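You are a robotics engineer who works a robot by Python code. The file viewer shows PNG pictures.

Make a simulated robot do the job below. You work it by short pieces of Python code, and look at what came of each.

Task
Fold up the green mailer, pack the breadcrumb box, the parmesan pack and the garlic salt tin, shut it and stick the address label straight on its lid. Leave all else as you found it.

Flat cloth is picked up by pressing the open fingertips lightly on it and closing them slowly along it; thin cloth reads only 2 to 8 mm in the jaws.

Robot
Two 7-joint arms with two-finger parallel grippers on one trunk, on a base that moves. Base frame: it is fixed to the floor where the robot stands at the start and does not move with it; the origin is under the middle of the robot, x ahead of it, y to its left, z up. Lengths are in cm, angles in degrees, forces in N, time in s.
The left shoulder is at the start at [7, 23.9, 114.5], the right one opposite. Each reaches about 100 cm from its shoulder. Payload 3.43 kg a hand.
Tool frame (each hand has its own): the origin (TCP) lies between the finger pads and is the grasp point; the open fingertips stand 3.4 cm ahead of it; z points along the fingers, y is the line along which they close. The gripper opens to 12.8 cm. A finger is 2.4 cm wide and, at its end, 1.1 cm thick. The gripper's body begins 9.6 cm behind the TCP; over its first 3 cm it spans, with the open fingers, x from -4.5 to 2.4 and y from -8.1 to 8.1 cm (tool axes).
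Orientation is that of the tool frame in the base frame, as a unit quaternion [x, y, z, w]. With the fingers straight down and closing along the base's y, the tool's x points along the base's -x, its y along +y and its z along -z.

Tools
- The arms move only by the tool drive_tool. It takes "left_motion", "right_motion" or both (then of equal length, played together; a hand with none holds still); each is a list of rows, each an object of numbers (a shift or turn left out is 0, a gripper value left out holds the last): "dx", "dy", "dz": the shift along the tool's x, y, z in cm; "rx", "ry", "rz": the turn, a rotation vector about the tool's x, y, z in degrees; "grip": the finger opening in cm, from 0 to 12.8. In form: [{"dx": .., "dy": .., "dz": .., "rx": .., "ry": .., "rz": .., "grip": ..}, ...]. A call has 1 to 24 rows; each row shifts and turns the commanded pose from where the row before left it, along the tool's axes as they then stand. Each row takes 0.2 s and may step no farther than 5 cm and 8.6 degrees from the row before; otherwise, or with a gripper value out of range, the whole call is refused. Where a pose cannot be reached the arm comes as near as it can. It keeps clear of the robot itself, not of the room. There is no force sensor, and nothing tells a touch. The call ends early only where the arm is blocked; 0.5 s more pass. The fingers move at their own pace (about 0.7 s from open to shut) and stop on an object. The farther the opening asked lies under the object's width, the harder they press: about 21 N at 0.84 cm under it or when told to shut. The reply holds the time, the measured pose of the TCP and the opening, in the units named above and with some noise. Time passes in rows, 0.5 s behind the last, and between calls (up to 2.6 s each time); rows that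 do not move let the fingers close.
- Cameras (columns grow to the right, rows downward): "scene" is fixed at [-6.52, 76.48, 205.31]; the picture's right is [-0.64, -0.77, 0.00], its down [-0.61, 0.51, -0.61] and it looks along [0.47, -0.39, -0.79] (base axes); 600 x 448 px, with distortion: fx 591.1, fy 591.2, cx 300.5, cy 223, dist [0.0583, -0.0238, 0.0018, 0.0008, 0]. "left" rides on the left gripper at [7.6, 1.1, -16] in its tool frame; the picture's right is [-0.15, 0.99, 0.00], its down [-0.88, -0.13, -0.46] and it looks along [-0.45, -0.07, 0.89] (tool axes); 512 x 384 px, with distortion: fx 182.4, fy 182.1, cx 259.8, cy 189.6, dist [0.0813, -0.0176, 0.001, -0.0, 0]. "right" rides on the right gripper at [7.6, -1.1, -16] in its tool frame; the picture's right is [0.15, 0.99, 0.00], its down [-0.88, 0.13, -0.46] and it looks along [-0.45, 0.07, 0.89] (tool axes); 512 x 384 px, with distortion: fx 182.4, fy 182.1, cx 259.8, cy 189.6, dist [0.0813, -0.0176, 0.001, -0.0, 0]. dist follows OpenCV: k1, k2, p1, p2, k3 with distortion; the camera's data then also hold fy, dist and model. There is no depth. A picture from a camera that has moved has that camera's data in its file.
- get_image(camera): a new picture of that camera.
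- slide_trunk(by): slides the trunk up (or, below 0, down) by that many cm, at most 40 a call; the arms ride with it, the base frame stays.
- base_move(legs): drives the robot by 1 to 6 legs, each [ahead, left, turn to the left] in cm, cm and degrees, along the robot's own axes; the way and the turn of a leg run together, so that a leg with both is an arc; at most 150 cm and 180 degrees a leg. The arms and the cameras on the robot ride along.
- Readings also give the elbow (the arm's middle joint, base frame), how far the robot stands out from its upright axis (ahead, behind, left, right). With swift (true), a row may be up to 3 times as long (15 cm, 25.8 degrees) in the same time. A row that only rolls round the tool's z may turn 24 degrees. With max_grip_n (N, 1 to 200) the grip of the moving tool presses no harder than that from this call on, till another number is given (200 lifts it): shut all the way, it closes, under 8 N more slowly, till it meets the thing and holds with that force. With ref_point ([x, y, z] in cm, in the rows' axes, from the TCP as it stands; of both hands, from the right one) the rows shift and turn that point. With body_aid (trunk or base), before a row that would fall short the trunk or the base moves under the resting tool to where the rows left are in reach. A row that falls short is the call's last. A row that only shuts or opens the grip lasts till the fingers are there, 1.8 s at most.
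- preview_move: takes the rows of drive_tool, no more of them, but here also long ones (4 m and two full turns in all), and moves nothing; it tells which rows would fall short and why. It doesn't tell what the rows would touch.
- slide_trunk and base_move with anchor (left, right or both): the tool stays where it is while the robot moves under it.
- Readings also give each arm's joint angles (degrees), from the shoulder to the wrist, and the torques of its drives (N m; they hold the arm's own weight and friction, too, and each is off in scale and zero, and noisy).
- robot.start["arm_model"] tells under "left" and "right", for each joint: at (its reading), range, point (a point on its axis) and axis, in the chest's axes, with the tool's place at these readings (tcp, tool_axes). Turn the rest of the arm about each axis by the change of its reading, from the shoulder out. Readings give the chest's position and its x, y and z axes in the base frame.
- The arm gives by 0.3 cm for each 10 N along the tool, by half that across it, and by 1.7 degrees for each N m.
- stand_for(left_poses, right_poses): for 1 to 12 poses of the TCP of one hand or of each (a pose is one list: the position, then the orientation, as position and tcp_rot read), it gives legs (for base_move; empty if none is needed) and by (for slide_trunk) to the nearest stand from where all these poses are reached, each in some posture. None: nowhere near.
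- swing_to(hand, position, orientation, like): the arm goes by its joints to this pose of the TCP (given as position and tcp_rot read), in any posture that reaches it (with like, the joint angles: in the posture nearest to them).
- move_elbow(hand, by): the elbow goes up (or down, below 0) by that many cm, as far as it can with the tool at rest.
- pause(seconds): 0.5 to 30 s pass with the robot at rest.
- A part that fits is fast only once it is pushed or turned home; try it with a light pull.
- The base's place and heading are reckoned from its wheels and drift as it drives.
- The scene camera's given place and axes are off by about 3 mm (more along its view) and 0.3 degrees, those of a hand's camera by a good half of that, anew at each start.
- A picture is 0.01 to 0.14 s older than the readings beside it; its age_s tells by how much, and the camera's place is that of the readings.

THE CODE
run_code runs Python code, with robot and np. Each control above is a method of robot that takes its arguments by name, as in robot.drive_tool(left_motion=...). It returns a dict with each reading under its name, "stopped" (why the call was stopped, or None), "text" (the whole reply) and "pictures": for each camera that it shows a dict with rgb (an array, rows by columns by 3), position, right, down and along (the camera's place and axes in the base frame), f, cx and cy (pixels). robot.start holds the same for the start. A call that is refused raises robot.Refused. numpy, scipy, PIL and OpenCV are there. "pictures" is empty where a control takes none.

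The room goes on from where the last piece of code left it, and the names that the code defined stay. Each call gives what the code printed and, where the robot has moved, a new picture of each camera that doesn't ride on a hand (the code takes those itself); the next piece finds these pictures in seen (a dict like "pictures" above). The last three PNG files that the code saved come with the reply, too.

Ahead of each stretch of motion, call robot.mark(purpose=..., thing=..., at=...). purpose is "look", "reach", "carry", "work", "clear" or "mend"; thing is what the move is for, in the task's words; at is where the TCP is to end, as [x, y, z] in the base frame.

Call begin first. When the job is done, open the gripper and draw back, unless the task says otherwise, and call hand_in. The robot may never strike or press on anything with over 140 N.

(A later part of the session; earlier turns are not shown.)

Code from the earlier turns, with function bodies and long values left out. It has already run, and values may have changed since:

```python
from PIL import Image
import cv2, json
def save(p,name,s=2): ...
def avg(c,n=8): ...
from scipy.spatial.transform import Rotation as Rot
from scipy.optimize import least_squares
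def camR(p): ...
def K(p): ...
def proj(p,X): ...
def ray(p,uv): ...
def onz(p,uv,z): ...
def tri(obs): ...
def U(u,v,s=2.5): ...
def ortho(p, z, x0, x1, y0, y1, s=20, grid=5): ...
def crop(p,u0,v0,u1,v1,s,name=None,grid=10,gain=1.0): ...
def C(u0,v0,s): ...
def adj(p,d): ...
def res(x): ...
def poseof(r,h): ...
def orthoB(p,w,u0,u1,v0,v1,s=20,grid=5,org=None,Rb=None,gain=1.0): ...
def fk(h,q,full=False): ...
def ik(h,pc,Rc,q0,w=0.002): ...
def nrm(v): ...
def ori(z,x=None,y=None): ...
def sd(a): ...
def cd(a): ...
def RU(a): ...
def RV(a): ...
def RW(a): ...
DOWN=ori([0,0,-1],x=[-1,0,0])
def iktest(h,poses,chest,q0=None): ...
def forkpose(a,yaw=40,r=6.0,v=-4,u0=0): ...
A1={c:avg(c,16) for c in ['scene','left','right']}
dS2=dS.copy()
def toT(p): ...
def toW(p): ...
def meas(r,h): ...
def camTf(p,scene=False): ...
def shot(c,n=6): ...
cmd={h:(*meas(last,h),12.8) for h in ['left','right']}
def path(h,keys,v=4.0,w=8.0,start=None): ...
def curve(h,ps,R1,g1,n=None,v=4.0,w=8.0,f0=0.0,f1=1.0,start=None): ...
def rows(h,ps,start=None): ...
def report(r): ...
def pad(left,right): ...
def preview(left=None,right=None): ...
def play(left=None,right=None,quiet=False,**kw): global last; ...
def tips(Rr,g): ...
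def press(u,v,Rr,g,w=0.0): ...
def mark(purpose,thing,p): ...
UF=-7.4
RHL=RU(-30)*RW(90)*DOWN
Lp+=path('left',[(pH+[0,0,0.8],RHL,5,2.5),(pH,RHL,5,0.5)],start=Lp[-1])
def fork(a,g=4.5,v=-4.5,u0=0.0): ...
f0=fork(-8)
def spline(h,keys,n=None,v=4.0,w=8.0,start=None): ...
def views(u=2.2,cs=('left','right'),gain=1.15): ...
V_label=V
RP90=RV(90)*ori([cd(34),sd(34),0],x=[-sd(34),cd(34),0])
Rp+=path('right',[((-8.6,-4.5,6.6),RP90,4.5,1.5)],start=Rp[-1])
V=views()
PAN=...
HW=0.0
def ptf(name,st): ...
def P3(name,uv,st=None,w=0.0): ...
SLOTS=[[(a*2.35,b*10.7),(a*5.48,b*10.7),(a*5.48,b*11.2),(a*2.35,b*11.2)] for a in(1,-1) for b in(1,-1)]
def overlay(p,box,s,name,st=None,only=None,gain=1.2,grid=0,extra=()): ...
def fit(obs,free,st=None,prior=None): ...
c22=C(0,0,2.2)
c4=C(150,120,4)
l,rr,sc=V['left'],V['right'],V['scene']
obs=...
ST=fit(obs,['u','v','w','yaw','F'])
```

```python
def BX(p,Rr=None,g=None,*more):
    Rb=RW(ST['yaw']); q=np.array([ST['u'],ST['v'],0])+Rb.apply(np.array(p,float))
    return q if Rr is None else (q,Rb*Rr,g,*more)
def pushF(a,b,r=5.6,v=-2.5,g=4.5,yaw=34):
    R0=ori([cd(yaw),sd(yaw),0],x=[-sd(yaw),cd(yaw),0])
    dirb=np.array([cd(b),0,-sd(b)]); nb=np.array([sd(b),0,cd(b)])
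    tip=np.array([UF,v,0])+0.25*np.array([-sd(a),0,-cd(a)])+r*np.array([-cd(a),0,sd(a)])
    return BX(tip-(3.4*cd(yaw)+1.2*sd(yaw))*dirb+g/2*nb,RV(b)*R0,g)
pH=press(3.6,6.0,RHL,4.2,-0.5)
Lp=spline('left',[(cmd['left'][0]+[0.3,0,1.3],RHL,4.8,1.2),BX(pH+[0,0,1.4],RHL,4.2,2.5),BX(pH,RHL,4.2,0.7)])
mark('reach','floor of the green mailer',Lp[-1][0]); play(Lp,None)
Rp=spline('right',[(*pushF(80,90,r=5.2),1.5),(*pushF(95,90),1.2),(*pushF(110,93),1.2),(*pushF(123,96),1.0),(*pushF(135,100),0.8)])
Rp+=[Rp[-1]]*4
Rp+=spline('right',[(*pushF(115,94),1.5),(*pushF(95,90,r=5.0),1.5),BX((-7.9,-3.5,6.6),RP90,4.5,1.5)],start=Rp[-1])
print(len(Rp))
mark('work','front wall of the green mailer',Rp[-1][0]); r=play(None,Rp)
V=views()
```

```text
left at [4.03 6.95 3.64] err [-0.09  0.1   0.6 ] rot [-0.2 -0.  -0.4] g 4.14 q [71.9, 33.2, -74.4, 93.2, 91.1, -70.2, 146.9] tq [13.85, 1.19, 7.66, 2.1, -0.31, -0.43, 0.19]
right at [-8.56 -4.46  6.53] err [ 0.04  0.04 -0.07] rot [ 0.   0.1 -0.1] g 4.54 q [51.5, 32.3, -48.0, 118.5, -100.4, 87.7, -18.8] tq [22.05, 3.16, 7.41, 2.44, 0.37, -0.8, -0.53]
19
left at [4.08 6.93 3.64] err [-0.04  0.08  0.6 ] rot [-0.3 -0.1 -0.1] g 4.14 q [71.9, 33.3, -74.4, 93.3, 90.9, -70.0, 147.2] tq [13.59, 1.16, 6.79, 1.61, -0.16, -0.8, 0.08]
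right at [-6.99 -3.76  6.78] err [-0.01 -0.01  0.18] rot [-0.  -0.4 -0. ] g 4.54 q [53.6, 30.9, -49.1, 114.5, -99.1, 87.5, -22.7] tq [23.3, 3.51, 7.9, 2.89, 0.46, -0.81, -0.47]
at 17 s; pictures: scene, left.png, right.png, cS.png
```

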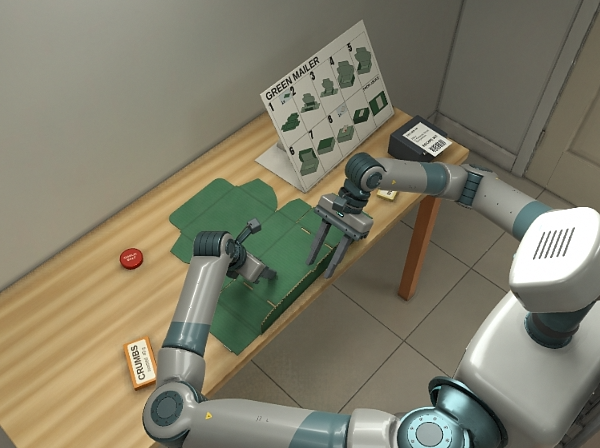

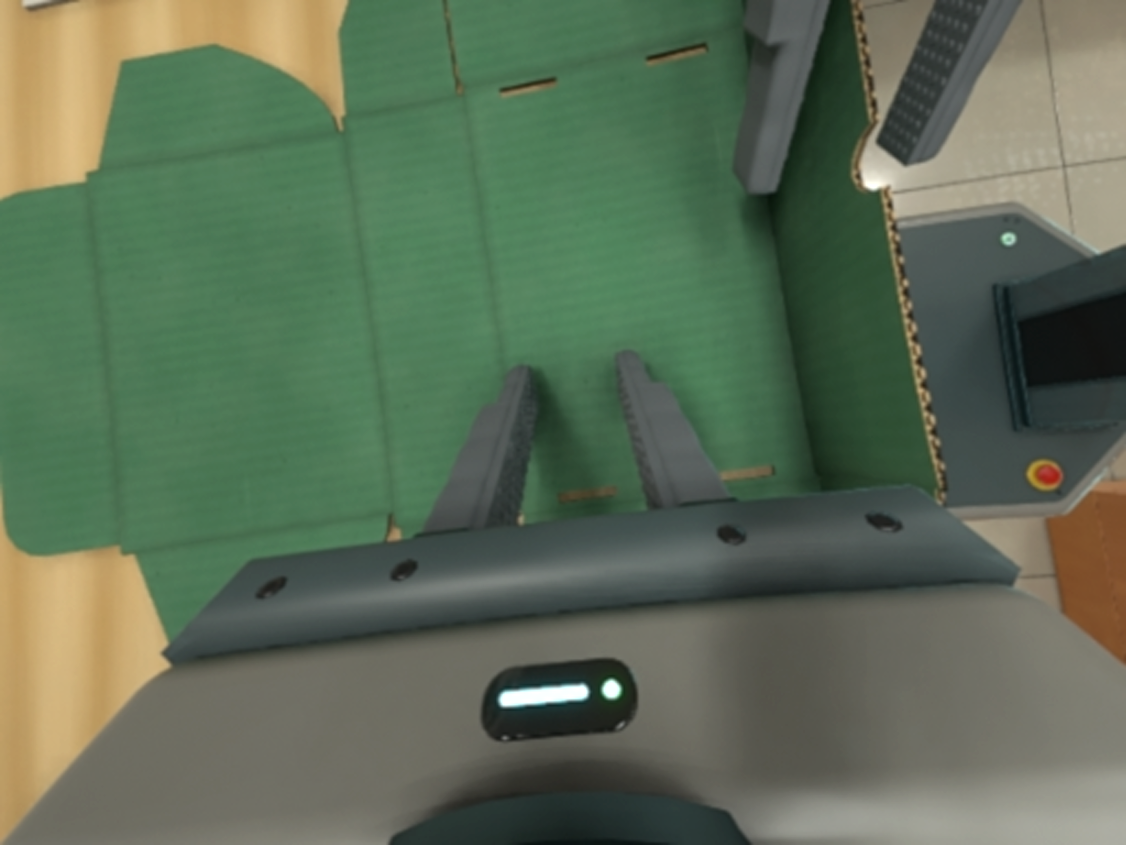

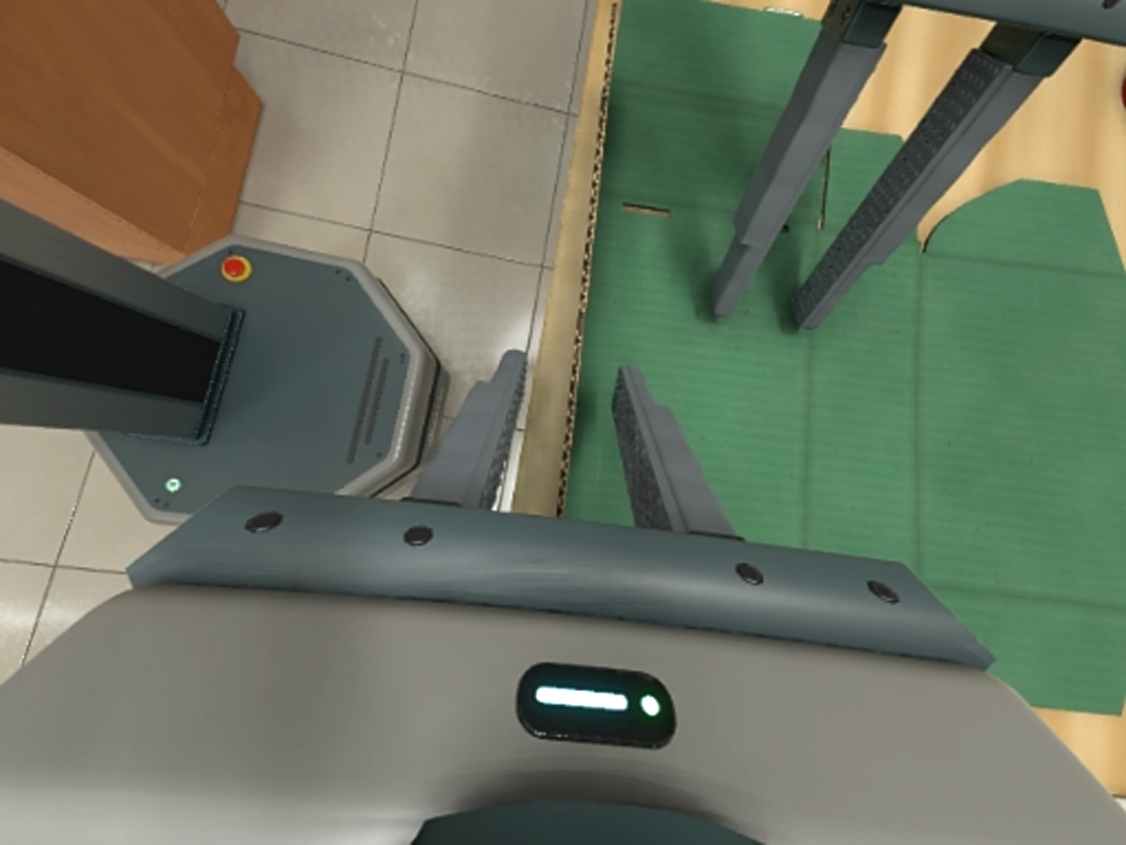

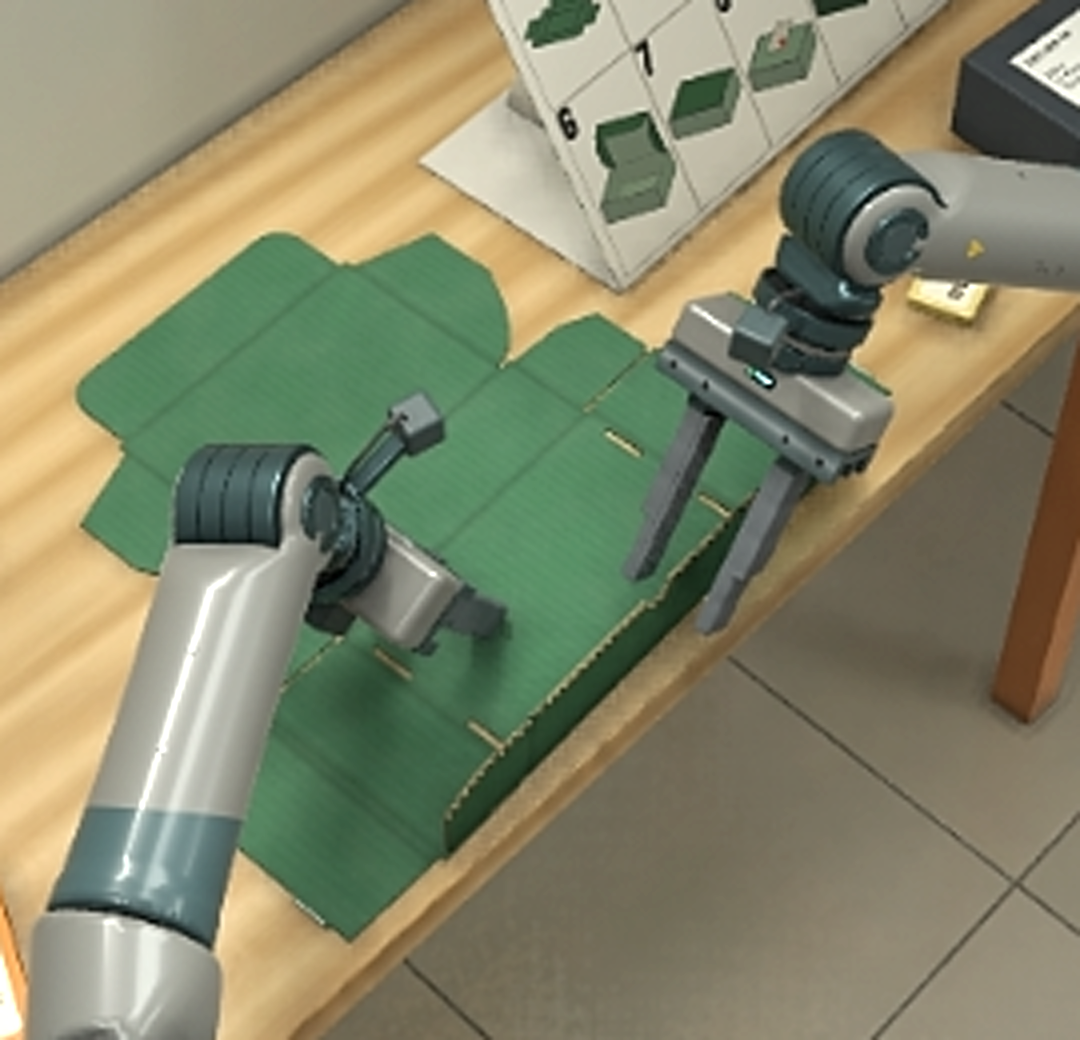

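```python
l,rr,sc=V['left'],V['right'],V['scene']
obs=[(l,c22(500,94),'floor',(5.48,-10.95)),(l,c22(556,82),'floor',(2.35,-10.95)),(l,c22(647,61),'floor',(-2.35,-10.95)),(l,c22(707,48),'floor',(-5.48,-10.95)),(l,c22(559,497),'floor',(5.48,10.95)),(l,c22(775,469),'floor',(-5.48,10.95)),
(l,c22(122,60),'dR',(25.85,-16.4)),(rr,c22(623,206),'floor',(-5.48,10.95)),(rr,c22(669,211),'floor',(-2.35,10.95)),
(sc,c4(606,430),'floor',(5.48,-10.95)),(sc,c4(642,455),'floor',(2.35,-10.95)),(sc,c4(81,524),'dL',(25.85,16.4)),(sc,c4(349,939),'iL',(-6.8,25.65)),
(l,c22(880,190),'F',(-14.15,1.15)),(l,c22(868,122),'F',(-14.15,-1.15)),(l,c22(928,470),'F',((-14.15,-11),(-14.15,11))),(rr,c22(569,490),'F',((-14.15,-11),(-14.15,11))),(rr,c22(592,260),'F',((-14.15,-11),(-14.15,11)))]
ST=fit(obs,['u','v','w','yaw','F'])
Image.fromarray(orthoB(V_label['scene'] if False else adj(A1['scene'],dS2),-0.25,-20,50,-75,65,s=11)).save('oS.png')
```

```text
{'u': 0.62, 'v': 0.02, 'w': 0.0, 'yaw': 2.88, 'F': 88.71} res [-0.1 -0.2  0.6 -0.2 -0.4  0.4  0.3 -0.2 -0.9  0.4 -0.6  0.7  1.4  0.1  0.1 -0.9  1.   0.1  0.   0.6  0.2  0.7 -0.4  0.8 -0.3  1.2 -1.2 -1.1 -0.6 -0.6  1.4
  0.4 -0.5]
at 17 s; pictures: oS.png
```

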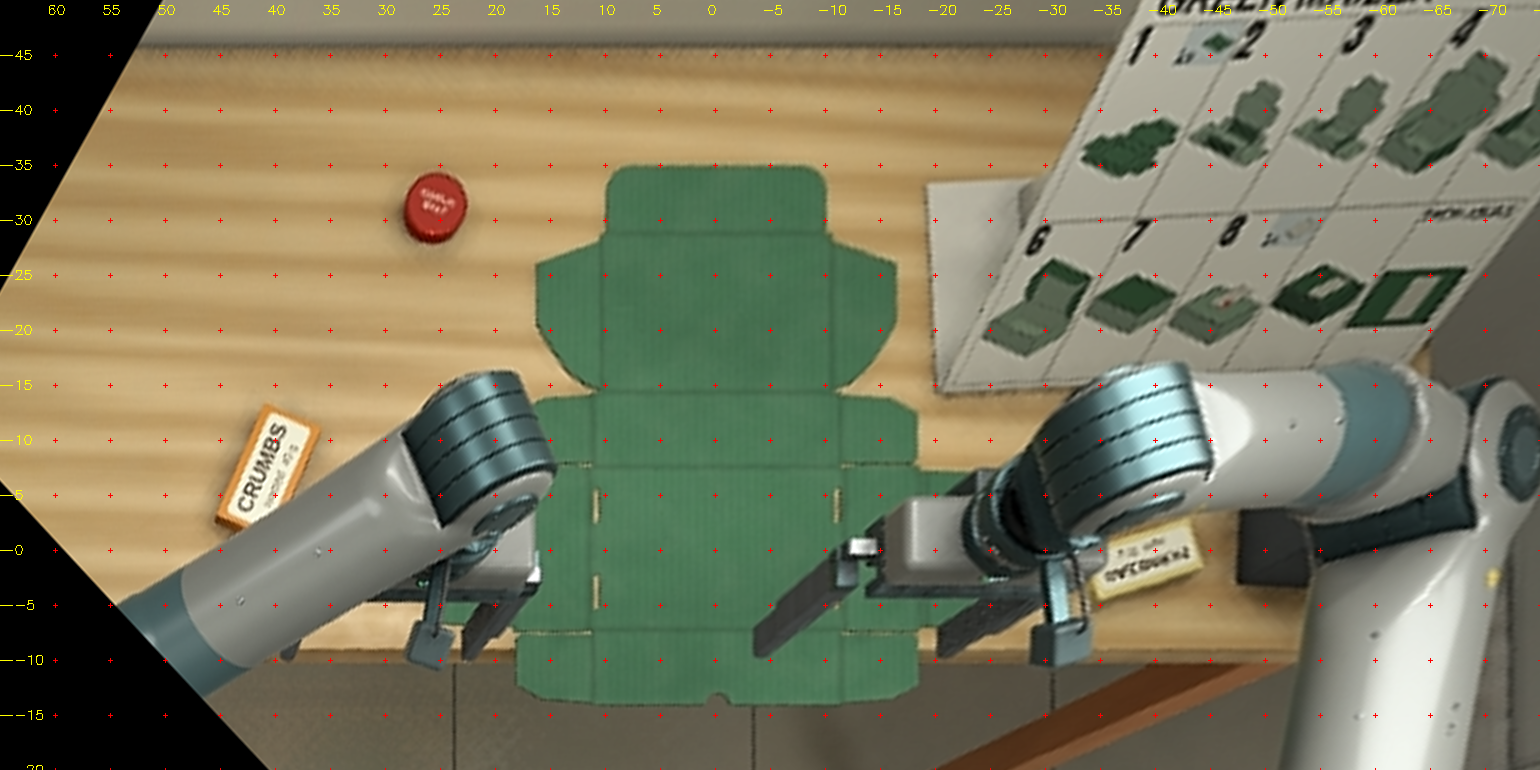

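```python
pin=np.array([-7.6,-3.5,6.2])
RSL=ori([0,-cd(27),-sd(27)],x=[0,0,1])
def tipc(c,Rr): return np.array(c,float)-Rr.apply([0,0,3.4])
R1=path('right',[(*BX(pin,RP90,2.0),1.0),(*BX(pin,RP90,0.0),1.0,2)]); R1+=[R1[-1]]*2
L1=[cmd['left']]*3+path('left',[(cmd['left'][0]+[0.3,0.6,2.2],RHL,4.2,1.2)])
mark('reach','front wall of the green mailer',R1[-1][0]); play(L1,R1)
ST.update(u=-4.6,v=0.,yaw=0.)
EDGE=np.array([-9.0,0,-0.26])
def tilt(t): 
    p,Rr,g=BX(pin,RP90,0.0); return EDGE+RV(-t).apply(p-EDGE),RV(-t)*Rr,g
R2=path('right',[(*tilt(0),1.1)]); R2+=[tilt(t) for t in (3,6,9,12,14.5,16)]
L2=spline('left',[((8,16,7),RU(-18)*RHL,1.0),(tipc((11.6,21,1.9),RSL),RSL,0.0)],v=2.0,n=len(R2))
preview(L2,R2)
mark('work','green mailer',R2[-1][0]); play(L2,R2)
V=views()
```

```text
left at [4.32 7.58 5.3 ] err [-0.11  0.14  0.06] rot [ 0.1  0.1 -0.3] g 4.21 q [73.3, 33.3, -73.6, 92.5, 93.1, -72.6, 144.6] tq [19.0, 0.6, 13.76, 2.36, 0.35, 0.56, 0.04]
right at [-6.77 -3.94  6.46] err [ 0.02 -0.08  0.26] rot [-0.1 -0.2 -0.3] g 0.27 q [53.3, 31.1, -49.2, 114.1, -98.9, 87.3, -23.8] tq [22.57, 3.31, 6.38, 2.65, 0.29, -0.06, -0.38]
11 rows; every row is in reach
left at [11.24 24.15  3.52] err [-0.36  0.12  0.08] rot [-0.1  0.3 -0.1] g 0.0 q [59.1, 38.9, -53.7, 58.6, 124.5, -79.3, 95.8] tq [19.17, 7.09, 11.42, 3.25, 0.99, 0.19, 0.23]
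right at [-14.05  -3.3    5.23] err [-0.2   0.2   0.16] rot [-0.1 -0.1  0.1] g 0.27 q [45.8, 34.7, -51.6, 136.7, -120.2, 84.6, -13.2] tq [18.92, 4.61, 5.37, 1.19, -0.24, 0.25, -0.33]
at 23 s; pictures: scene, left.png, right.png, cS.png
```

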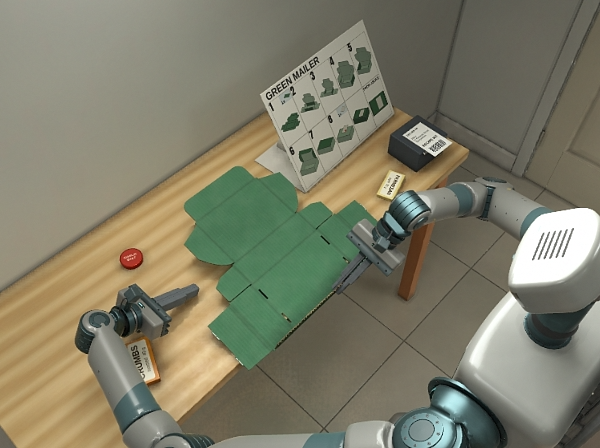

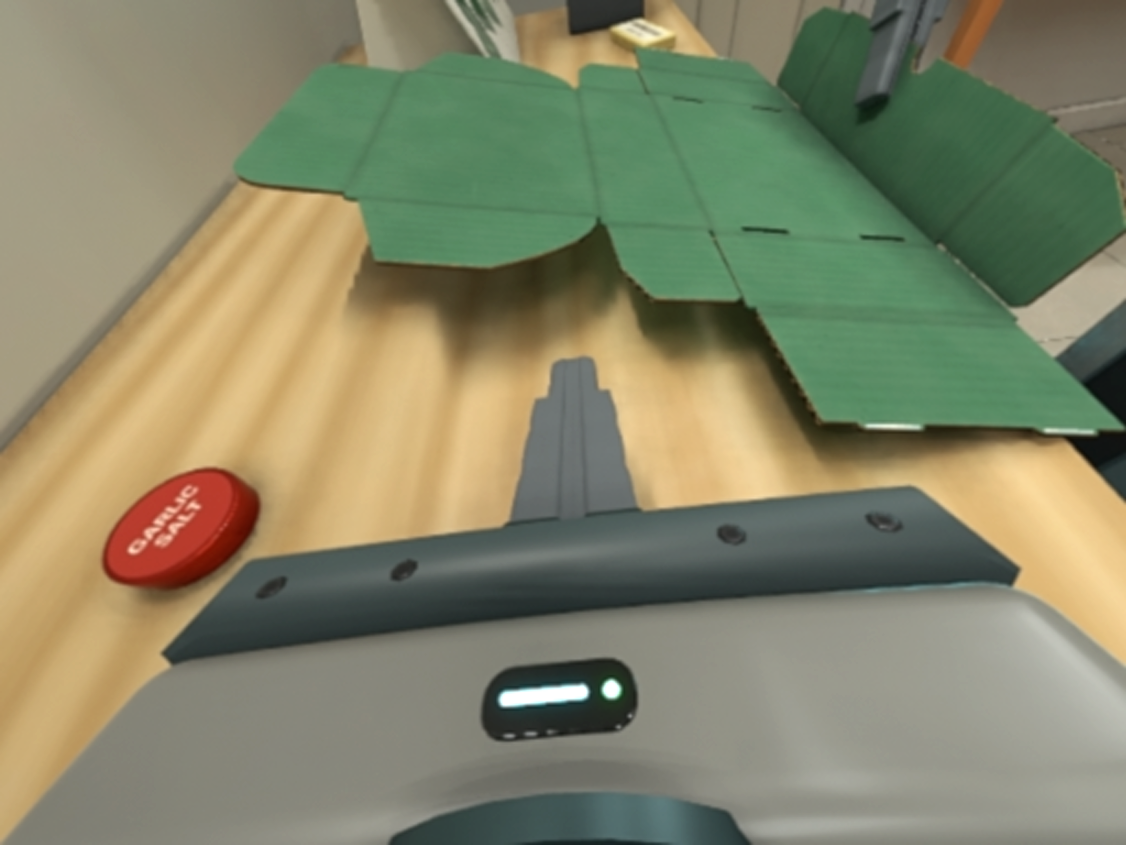

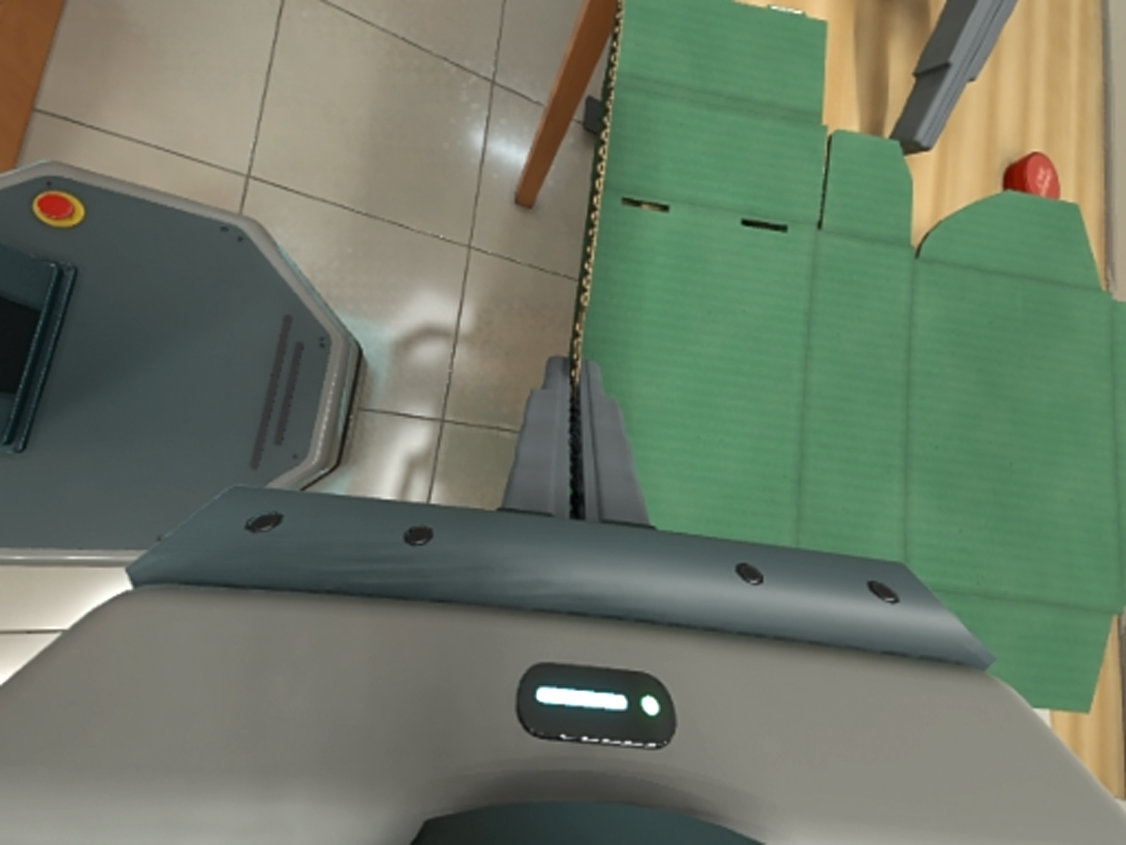

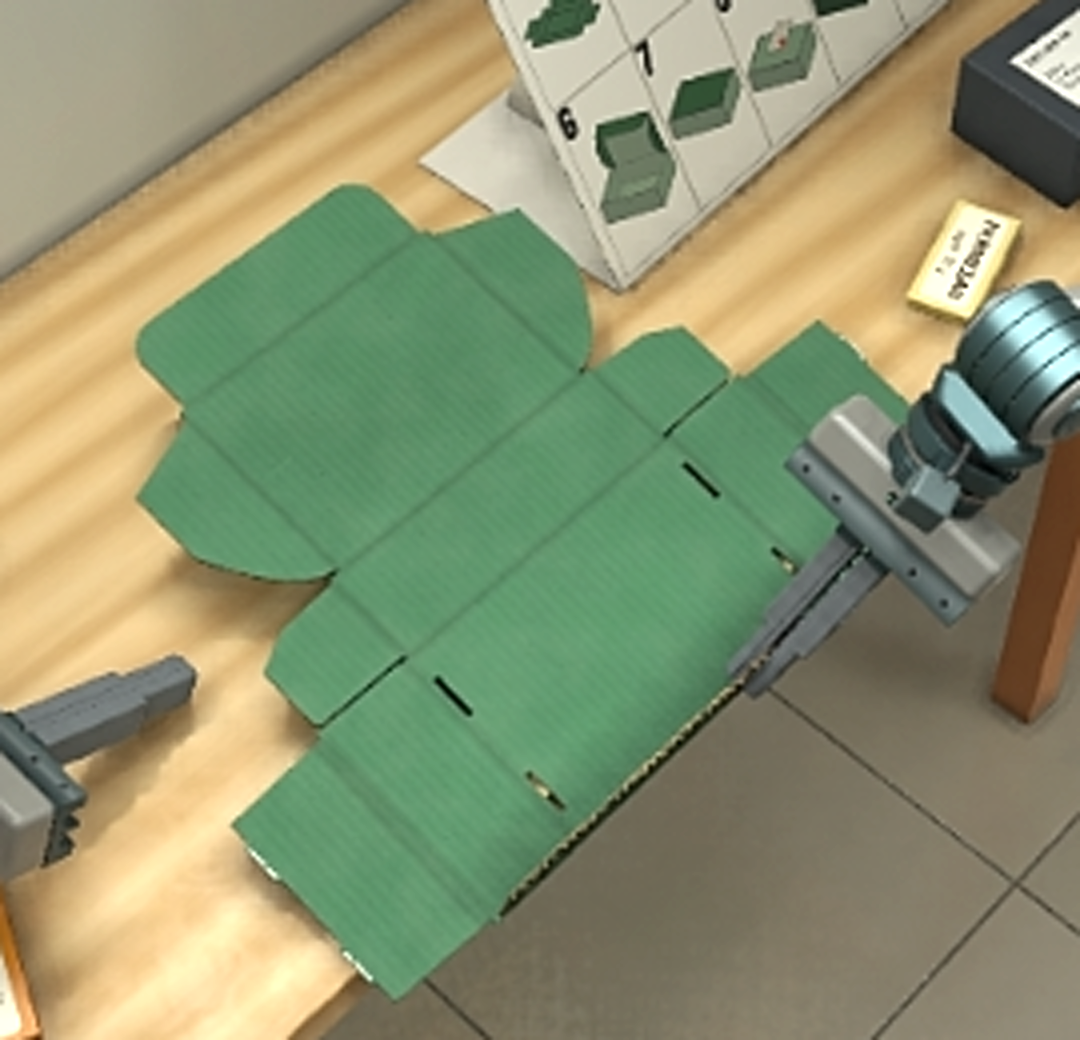

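```python
l,rr,sc=V['left'],V['right'],V['scene']
obs=[(l,c22(742,229),'floor',(5.48,10.95)),(l,c22(789,231),'floor',(2.35,10.95)),(l,c22(860,236),'floor',(-2.35,10.95)),(l,c22(904,239),'floor',(-5.48,10.95)),(l,c22(673,98),'floor',(5.48,-10.95)),
(l,c22(375,260),'dL',(25.85,16.4)),(l,c22(598,218),'lid',(14.2,10.45)),(l,c22(817,421),'iL',(6.8,25.65)),(l,c22(654,298),'eBL',(12.4,18.2)),
(rr,c22(622,200),'floor',(-5.48,10.95)),(rr,c22(669,208),'floor',(-2.35,10.95)),(rr,c22(741,221),'floor',(2.35,10.95)),(rr,c22(787,228),'floor',(5.48,10.95)),(rr,c22(1079,204),'dL',(25.85,16.4)),(rr,c22(1088,712),'dR',(25.85,-16.4)),
(sc,c4(684,464),'floor',(5.48,-10.95)),(sc,c4(718,495),'floor',(2.35,-10.95)),(sc,c4(135,496),'dL',(25.85,16.4)),(sc,c4(519,208),'dR',(25.85,-16.4)),(sc,c4(394,1000),'iL',(-6.8,25.65)),(sc,c4(231,826),'iL',(6.8,25.65))]
ST['pitch']=-16; STt=fit(obs,['u','v','w','yaw','pitch','roll','B','lid','oL'])
print(P3('lid',[(16.3,10),(14.2,10.45)],STt),P3('dL',[(17.4,14.5),(25.85,16.4)],STt),P3('eBL',[(13.66,15.8),(14,11.3)],STt))
```

```text
{'u': -5.17, 'v': 0.16, 'w': 1.02, 'yaw': -0.14, 'pitch': -14.65, 'roll': 0.18, 'B': -2.71, 'lid': 2.0, 'oL': -0.73} res [-0.6 -0.7 -0.3 -0.  -0.6 -0.2  0.2 -0.2 -0.8 -0.1  0.5 -0.7  1.2 -0.5  0.1 -0.3 -1.2  0.5  0.1 -0.1  0.5  0.2 -0.  -0.1  0.3  0.2 -0.7 -0.7 -0.   0.3 -0.3
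  0.3 -0.   1.1 -0.1  1.   0.2  0.3 -0.1  1.4 -0.4  0.4]
[[10.7  10.12  4.83]
 [ 8.66 10.58  4.33]] [[11.78 14.62  5.11]
 [19.98 16.5   7.15]] [[ 8.14 15.93  4.23]
 [ 8.47 11.43  4.29]]
at 23 s; pictures: none, as the robot has not moved
```

```python
from matplotlib.path import Path as MP
```

```text
Traceback (most recent call last):
  File "code21", line 2, in <module>
    from matplotlib.path import Path as MP
ModuleNotFoundError: No module named 'matplotlib'
at 23 s; pictures: none, as the robot has not moved
```

```python
SAMP={}
for k,(a,b,c,pl) in PAN.items():
    pl=np.array(pl,np.float32); lo=pl.min(0);hi=pl.max(0)
    G=[(x,y) for x in np.arange(lo[0],hi[0],0.5) for y in np.arange(lo[1],hi[1],0.5) if cv2.pointPolygonTest(pl,(float(x),float(y)),False)>0]
    E=np.vstack([np.linspace(p,q,max(2,int(np.linalg.norm(p-q)/0.25))) for p,q in zip(pl,np.roll(pl,-1,0))])
    SAMP[k]=np.vstack([np.array(G).reshape(-1,2),E])
def gboxes(g):
    o={}
    for s,n in[(1,'+'),(-1,'-')]:
        o['tip'+n]=((0,s*(g/2+.55),1.0),(1.2,.55,2.4)); o['fing'+n]=((0,s*(g/2+.8),-5.5),(1.3,.8,4.1))
    o['body']=((-1.05,0,-12.3),(3.45,max(6.6,g/2+1.7),2.7)); o['wrist']=((0,0,-22),(4.6,4.6,7)); o['cam']=((8.3,0,-17.3),(2.2,3.0,2.2))
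    return o
def gdist(X,pose):
    p,Rr,g=pose; Y=Rr.inv().apply(X-p); o={}
    for n,(c,hh) in gboxes(g).items():
        q=np.abs(Y-c)-hh; o[n]=(np.linalg.norm(np.maximum(q,0),axis=1)+np.minimum(q.max(1),0)).min()
    n=min(o,key=o.get); return o[n],n
def gpts(pose):
    p,Rr,g=pose; t=np.linspace(-1,1,5); G=np.array(np.meshgrid(t,t,t)).reshape(3,-1).T
    return p+Rr.apply(np.vstack([np.array(c)+G*hh for c,hh in gboxes(g).values()]))
OBST={}
def clear(ps,st=None,lim=1.0,other=None,skip=()):
    for i,pose in enumerate(ps):
        s=st[i] if isinstance(st,list) else (st or ST); o=[]
        for k in PAN:
            if k in skip: continue
            d,n=gdist(P3(k,SAMP[k],s,w=-0.15),pose); d-=0.15
            if d<lim: o.append('%s/%s %.1f'%(k,n,d))
        for k,X in OBST.items():
            d,n=gdist(X,pose)
            if d<lim+1: o.append('%s/%s %.1f'%(k,n,d))
        X=gpts(pose); m=X[:,0]>-9.3
        if m.any() and X[m,2].min()+0.3<lim: o.append('table %.1f'%(X[m,2].min()+0.3))
        if other is not None:
            ot=other[min(i,len(other)-1)] if isinstance(other,list) else other
            d,n=gdist(gpts(ot),pose)
            if d<lim+1.5: o.append('hand/%s %.1f'%(n,d))
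        if o: print(i,pose[0],'; '.join(o))
Li=path('left',[(tipc((11.3,13,1.45),RSL),RSL,0,3.0),(tipc((11.3,9.7,1.45),RSL),RSL,0,1.7)])
ST.update(u=-5.0,v=0.15,w=0,yaw=0,pitch=0,roll=0,B=0,lid=0)
RHR=RV(-45)*DOWN
pHR=press(1.3,-4.3,RHR,9.5,-0.5)
p,Rr,g=cmd['right']
Rr1=[(p,Rr,1.5),(p,Rr,3.0)]
Rr1+=spline('right',[(p+[-0.7,-0.5,5.5],Rr,3.5,3.0),(BX(pHR)+[-1.5,0,7],RV(-25)*RW(-25)*DOWN,8),(BX(pHR)+[0,0,2.6],RHR,9.5,2.5),(BX(pHR),RHR,9.5,0.9)],start=Rr1[-1])
clear(Li,STt); print(); clear(Rr1,STt)
preview(Li,Rr1);
```

```text
0 [11.5  21.36  3.29] table 1.0
1 [11.4  18.7   3.14] table 0.8
2 [11.3  16.03  2.99] dL/tip- 1.0; table 0.7
3 [11.3  14.38  2.99] dL/fing- 0.1; table 0.7
4 [11.3  12.73  2.99] lid/tip+ 1.0; dL/fing- -0.6; table 0.7

0 [-13.86  -3.5    5.07] F/fing- 0.3
2 [-14.35  -3.82   8.72] F/tip- 0.6
5 [-13.84  -4.06  10.53] F/tip- 0.7
6 [-13.08  -4.09  10.49] F/tip- 0.3
7 [-12.14  -4.11  10.44] F/tip- 0.2
8 [-11.1   -4.12  10.36] F/tip- 0.3
17 [-5.26 -4.15  5.33] floor/tip+ 0.7
18 [-5.26 -4.15  4.42] floor/tip+ -0.1
19 [-5.26 -4.15  3.56] floor/tip+ -0.7; table 0.6
20 [-5.26 -4.15  2.75] floor/tip+ -0.7; table -0.2
21 rows; every row is in reach
at 23 s; pictures: scene
```

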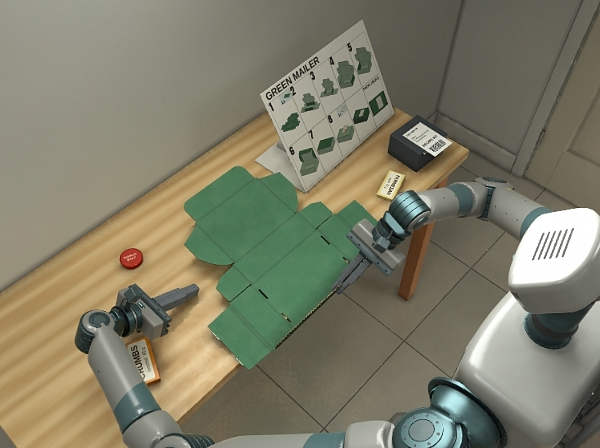

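```python
Rr1=[(p,Rr,1.5),(p,Rr,3.0)]
Rr1+=spline('right',[(p+[-0.9,-0.5,7],Rr,3.5,3.0),(BX(pHR)+[-1.5,0,8],RV(-25)*RW(-25)*DOWN,8),(BX(pHR)+[0,0,2.6],RHR,9.5,2.5),(BX(pHR),RHR,9.5,0.9)],start=Rr1[-1])
clear(Rr1[-1:],ST,lim=2)
mark('reach','lid of the green mailer',Li[-1][0]); play(Li,None,quiet=True)
mark('reach','floor of the green mailer',Rr1[-1][0]); play(None,Rr1)
V=views()
```

```text
0 [-5.26 -4.15  2.75] floor/tip+ -0.3; F/fing+ 1.0; eFR/fing- 1.2; oR/tip- 1.3; table -0.2
left at [11.06 12.87  3.05] err [-0.24  0.14  0.06] rot [-0.2  0.2  0.2] g 0.0 q [58.7, 33.7, -57.8, 67.5, 121.2, -67.7, 104.1] tq [21.49, 2.95, 16.42, 4.7, 2.01, 1.08, 0.24]
right at [-5.09 -4.15  3.4 ] err [0.16 0.   0.65] rot [ 0.4 -1.  -0.2] g 9.46 q [81.6, 21.7, -104.7, 131.0, -150.7, 99.6, -68.5] tq [14.72, -1.08, 1.16, 2.5, 2.65, -1.24, -0.55]
at 30 s; pictures: scene, left.png, right.png, cS.png
```

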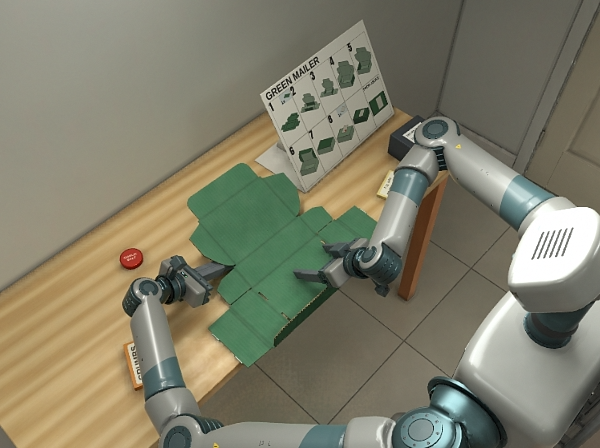

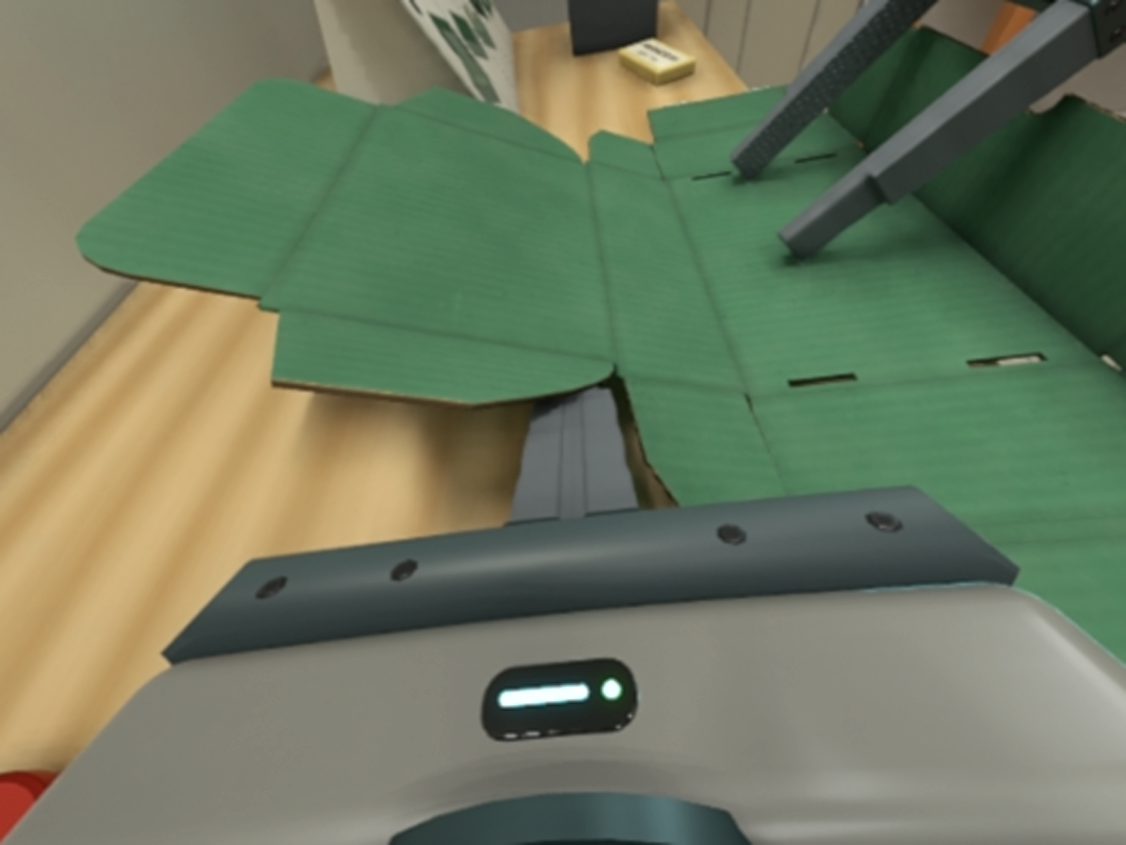

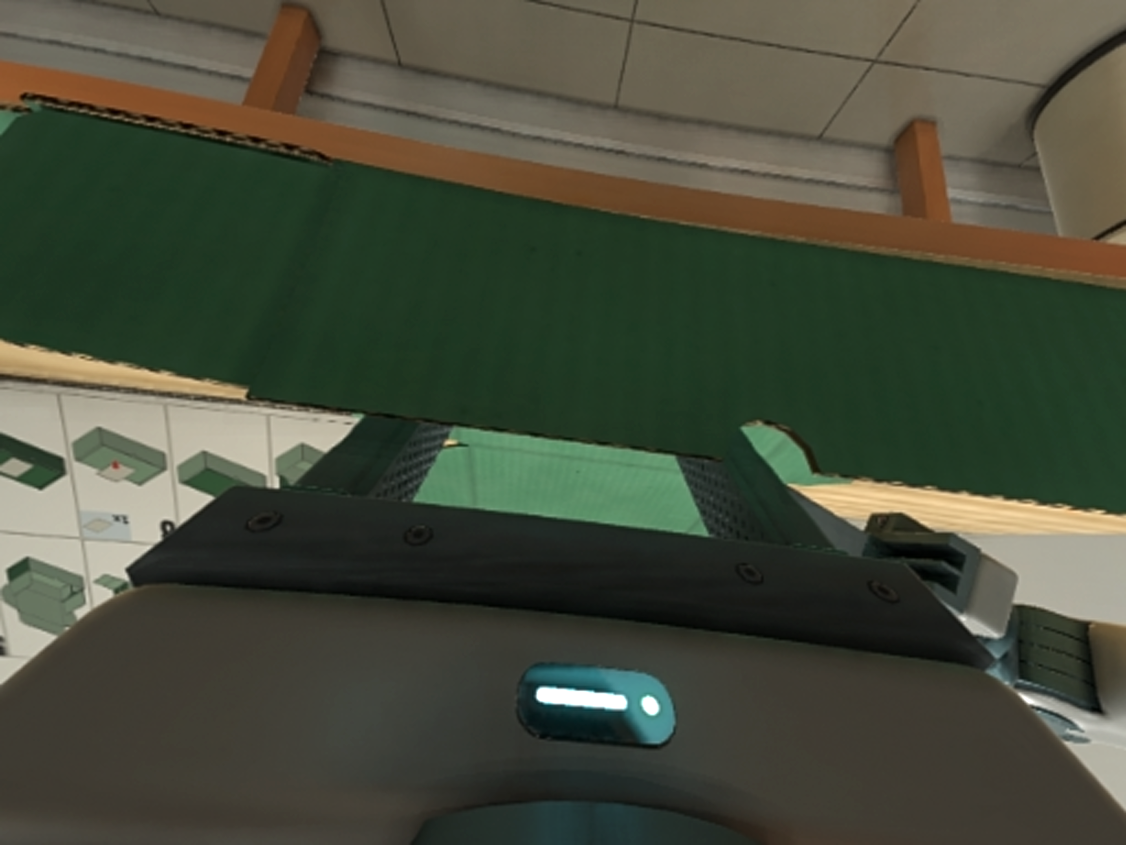

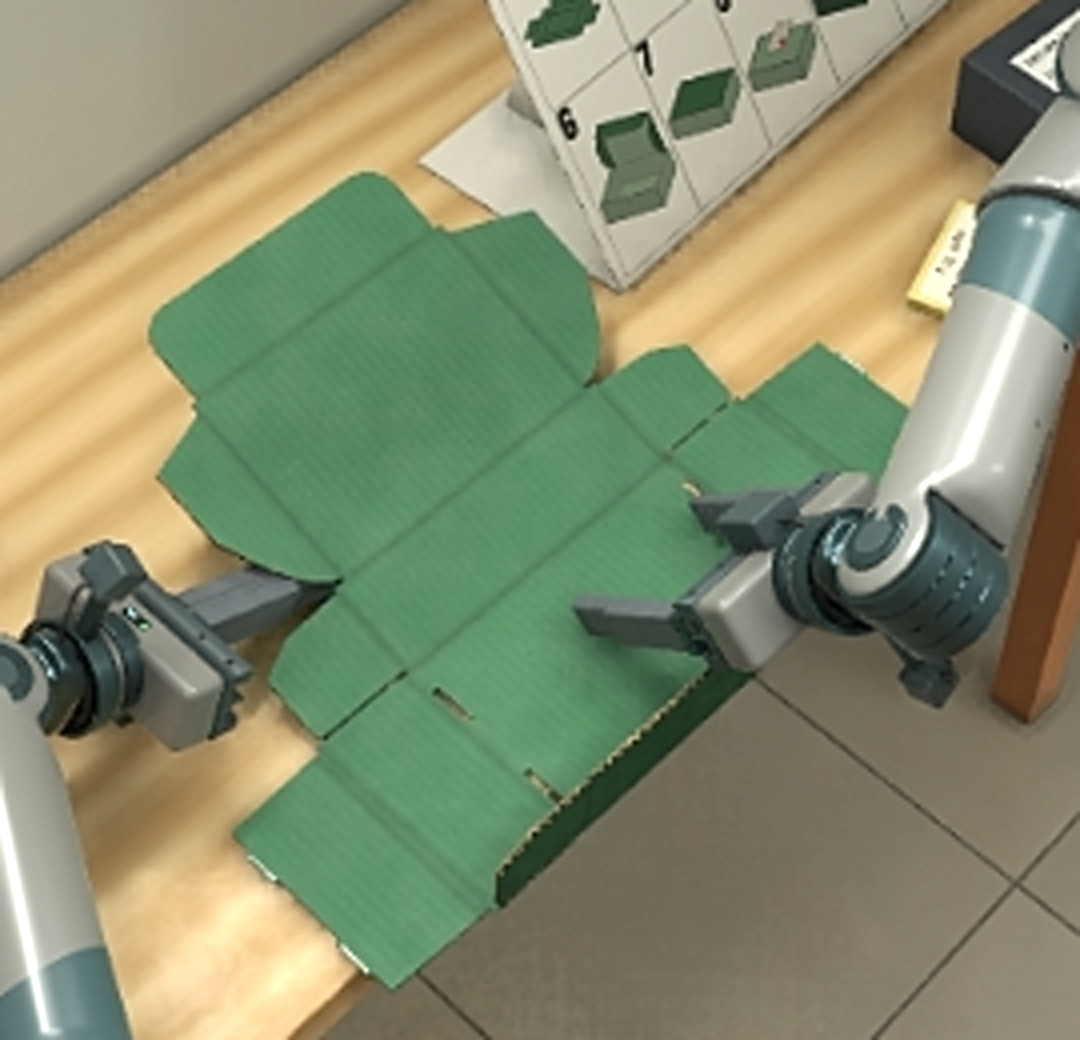

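```python
l,rr,sc=V['left'],V['right'],V['scene']
obs=[(l,c22(789,382),'floor',(5.48,10.95)),(l,c22(857,376),'floor',(2.35,10.95)),(l,c22(967,363),'floor',(-2.35,10.95)),(l,c22(1046,356),'floor',(-5.48,10.95)),(l,c22(692,180),'floor',(5.48,-10.95)),(l,c22(795,162),'floor',(-2.35,-10.95)),(l,c22(836,156),'floor',(-5.48,-10.95)),
(l,c22(273,381),'dL',(25.85,16.4)),(l,c22(615,366),'lid',(14.2,10.45)),(l,c22(276,309),'lid',(28,10.45)),
(sc,c4(434,689),'floor',(5.48,10.95)),(sc,c4(471,719),'floor',(2.35,10.95)),(sc,c4(157,478),'dL',(25.85,16.4)),(sc,c4(535,210),'dR',(25.85,-16.4)),(sc,c4(394,989),'iL',(-6.8,25.65)),(sc,c4(232,833),'iL',(6.8,25.65)),(sc,c4(818,343),'iR',(6.8,-25.65))]
st=fit(obs,['u','v','w','yaw','B','lid','dL'])
ST.update(u=st['u'],v=st['v'],yaw=st['yaw'])
def backp(a,rho=8.9,v=9.0):
    d=np.array([cd(a),0,sd(a)]); n=np.array([-sd(a),0,cd(a)])
    c=np.array([7.4,v,0])+rho*d-n*(0.3+1.1*abs(sd(a))+1.07*abs(cd(a)))
    return BX(tipc(c,RSL),RSL,0.0)
AN=[26,36,47,58,69,80,90,100,109,117,124,130,134]
Lp=[backp(a,v=9.4) for a in AN]; Lp+=[Lp[-1]]*4
clear(Lp[:13],[dict(ST,B=a) for a in AN],other=cmd['right'],skip=('lid','dL'))
clear([cmd['right']]*4,[dict(ST,B=a,lid=b) for a,b in[(120,0),(130,0),(137,0),(137,-12)]],skip=('floor',))
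Lp+=[backp(a,v=9.4) for a in (125,113,101,90,80,74)]
preview(Lp);
```

```text
{'u': -5.11, 'v': -0.03, 'w': 0.32, 'yaw': -0.77, 'B': 20.47, 'lid': 2.89, 'dL': 24.8} res [-1.3  1.3 -0.7  0.3 -0.1  0.3 -0.2 -0.7 -0.6 -0.7 -0.4 -1.3  0.7 -2.3 -0.3 -0.   0.2  0.2  1.2 -0.4  0.1  0.9 -0.1  1.3 -0.1  0.3 -0.5 -0.3 -0.4  1.3 -0.1
  1.2  0.1 -0.1]
5 [ 5.55 12.25 10.04] B/tip+ 0.9
6 [ 3.86 12.28 10.44] B/tip+ 0.9
0 [-5.26 -4.15  2.75] table -0.2
1 [-5.26 -4.15  2.75] lid/body 0.3; T/body 0.6; dR/body 0.3; table -0.2
2 [-5.26 -4.15  2.75] lid/body -1.9; T/wrist -2.2; dR/body -0.5; table -0.2
3 [-5.26 -4.15  2.75] lid/body 0.3; dR/body 0.3; table -0.2
23 rows; every row is in reach
at 30 s; pictures: scene
```

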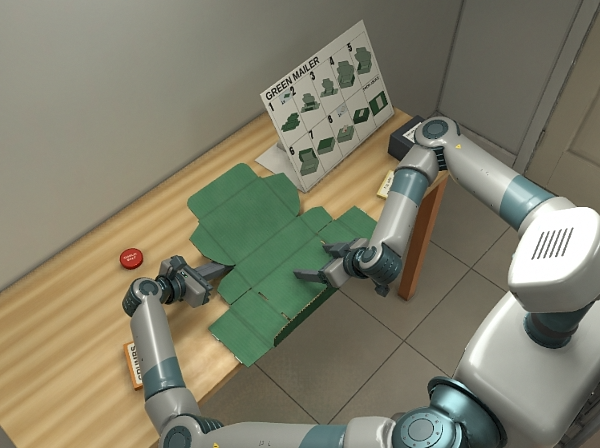

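```python
Lp=[backp(a,v=9.4) for a in AN]
mark('work','back wall of the green mailer',Lp[-1][0]); play(Lp,None)
V=views()
```

```text
left at [-2.61 12.28  9.52] err [-0.21 -0.08  0.3 ] rot [-0.3  0.   0.1] g 0.0 q [54.7, 49.5, -57.7, 103.3, 118.7, -55.9, 122.6] tq [13.45, 8.73, 12.8, 3.46, 0.76, -0.6, 0.11]
right at [-5.38 -4.15  3.21] err [-0.13  0.    0.46] rot [ 0.1 -0.6  0.1] g 9.47 q [81.8, 21.6, -104.6, 131.0, -150.0, 99.4, -68.9] tq [17.54, 0.69, 3.12, 0.67, 1.62, -0.63, -0.51]
at 33 s; pictures: scene, left.png, right.png, cS.png
```

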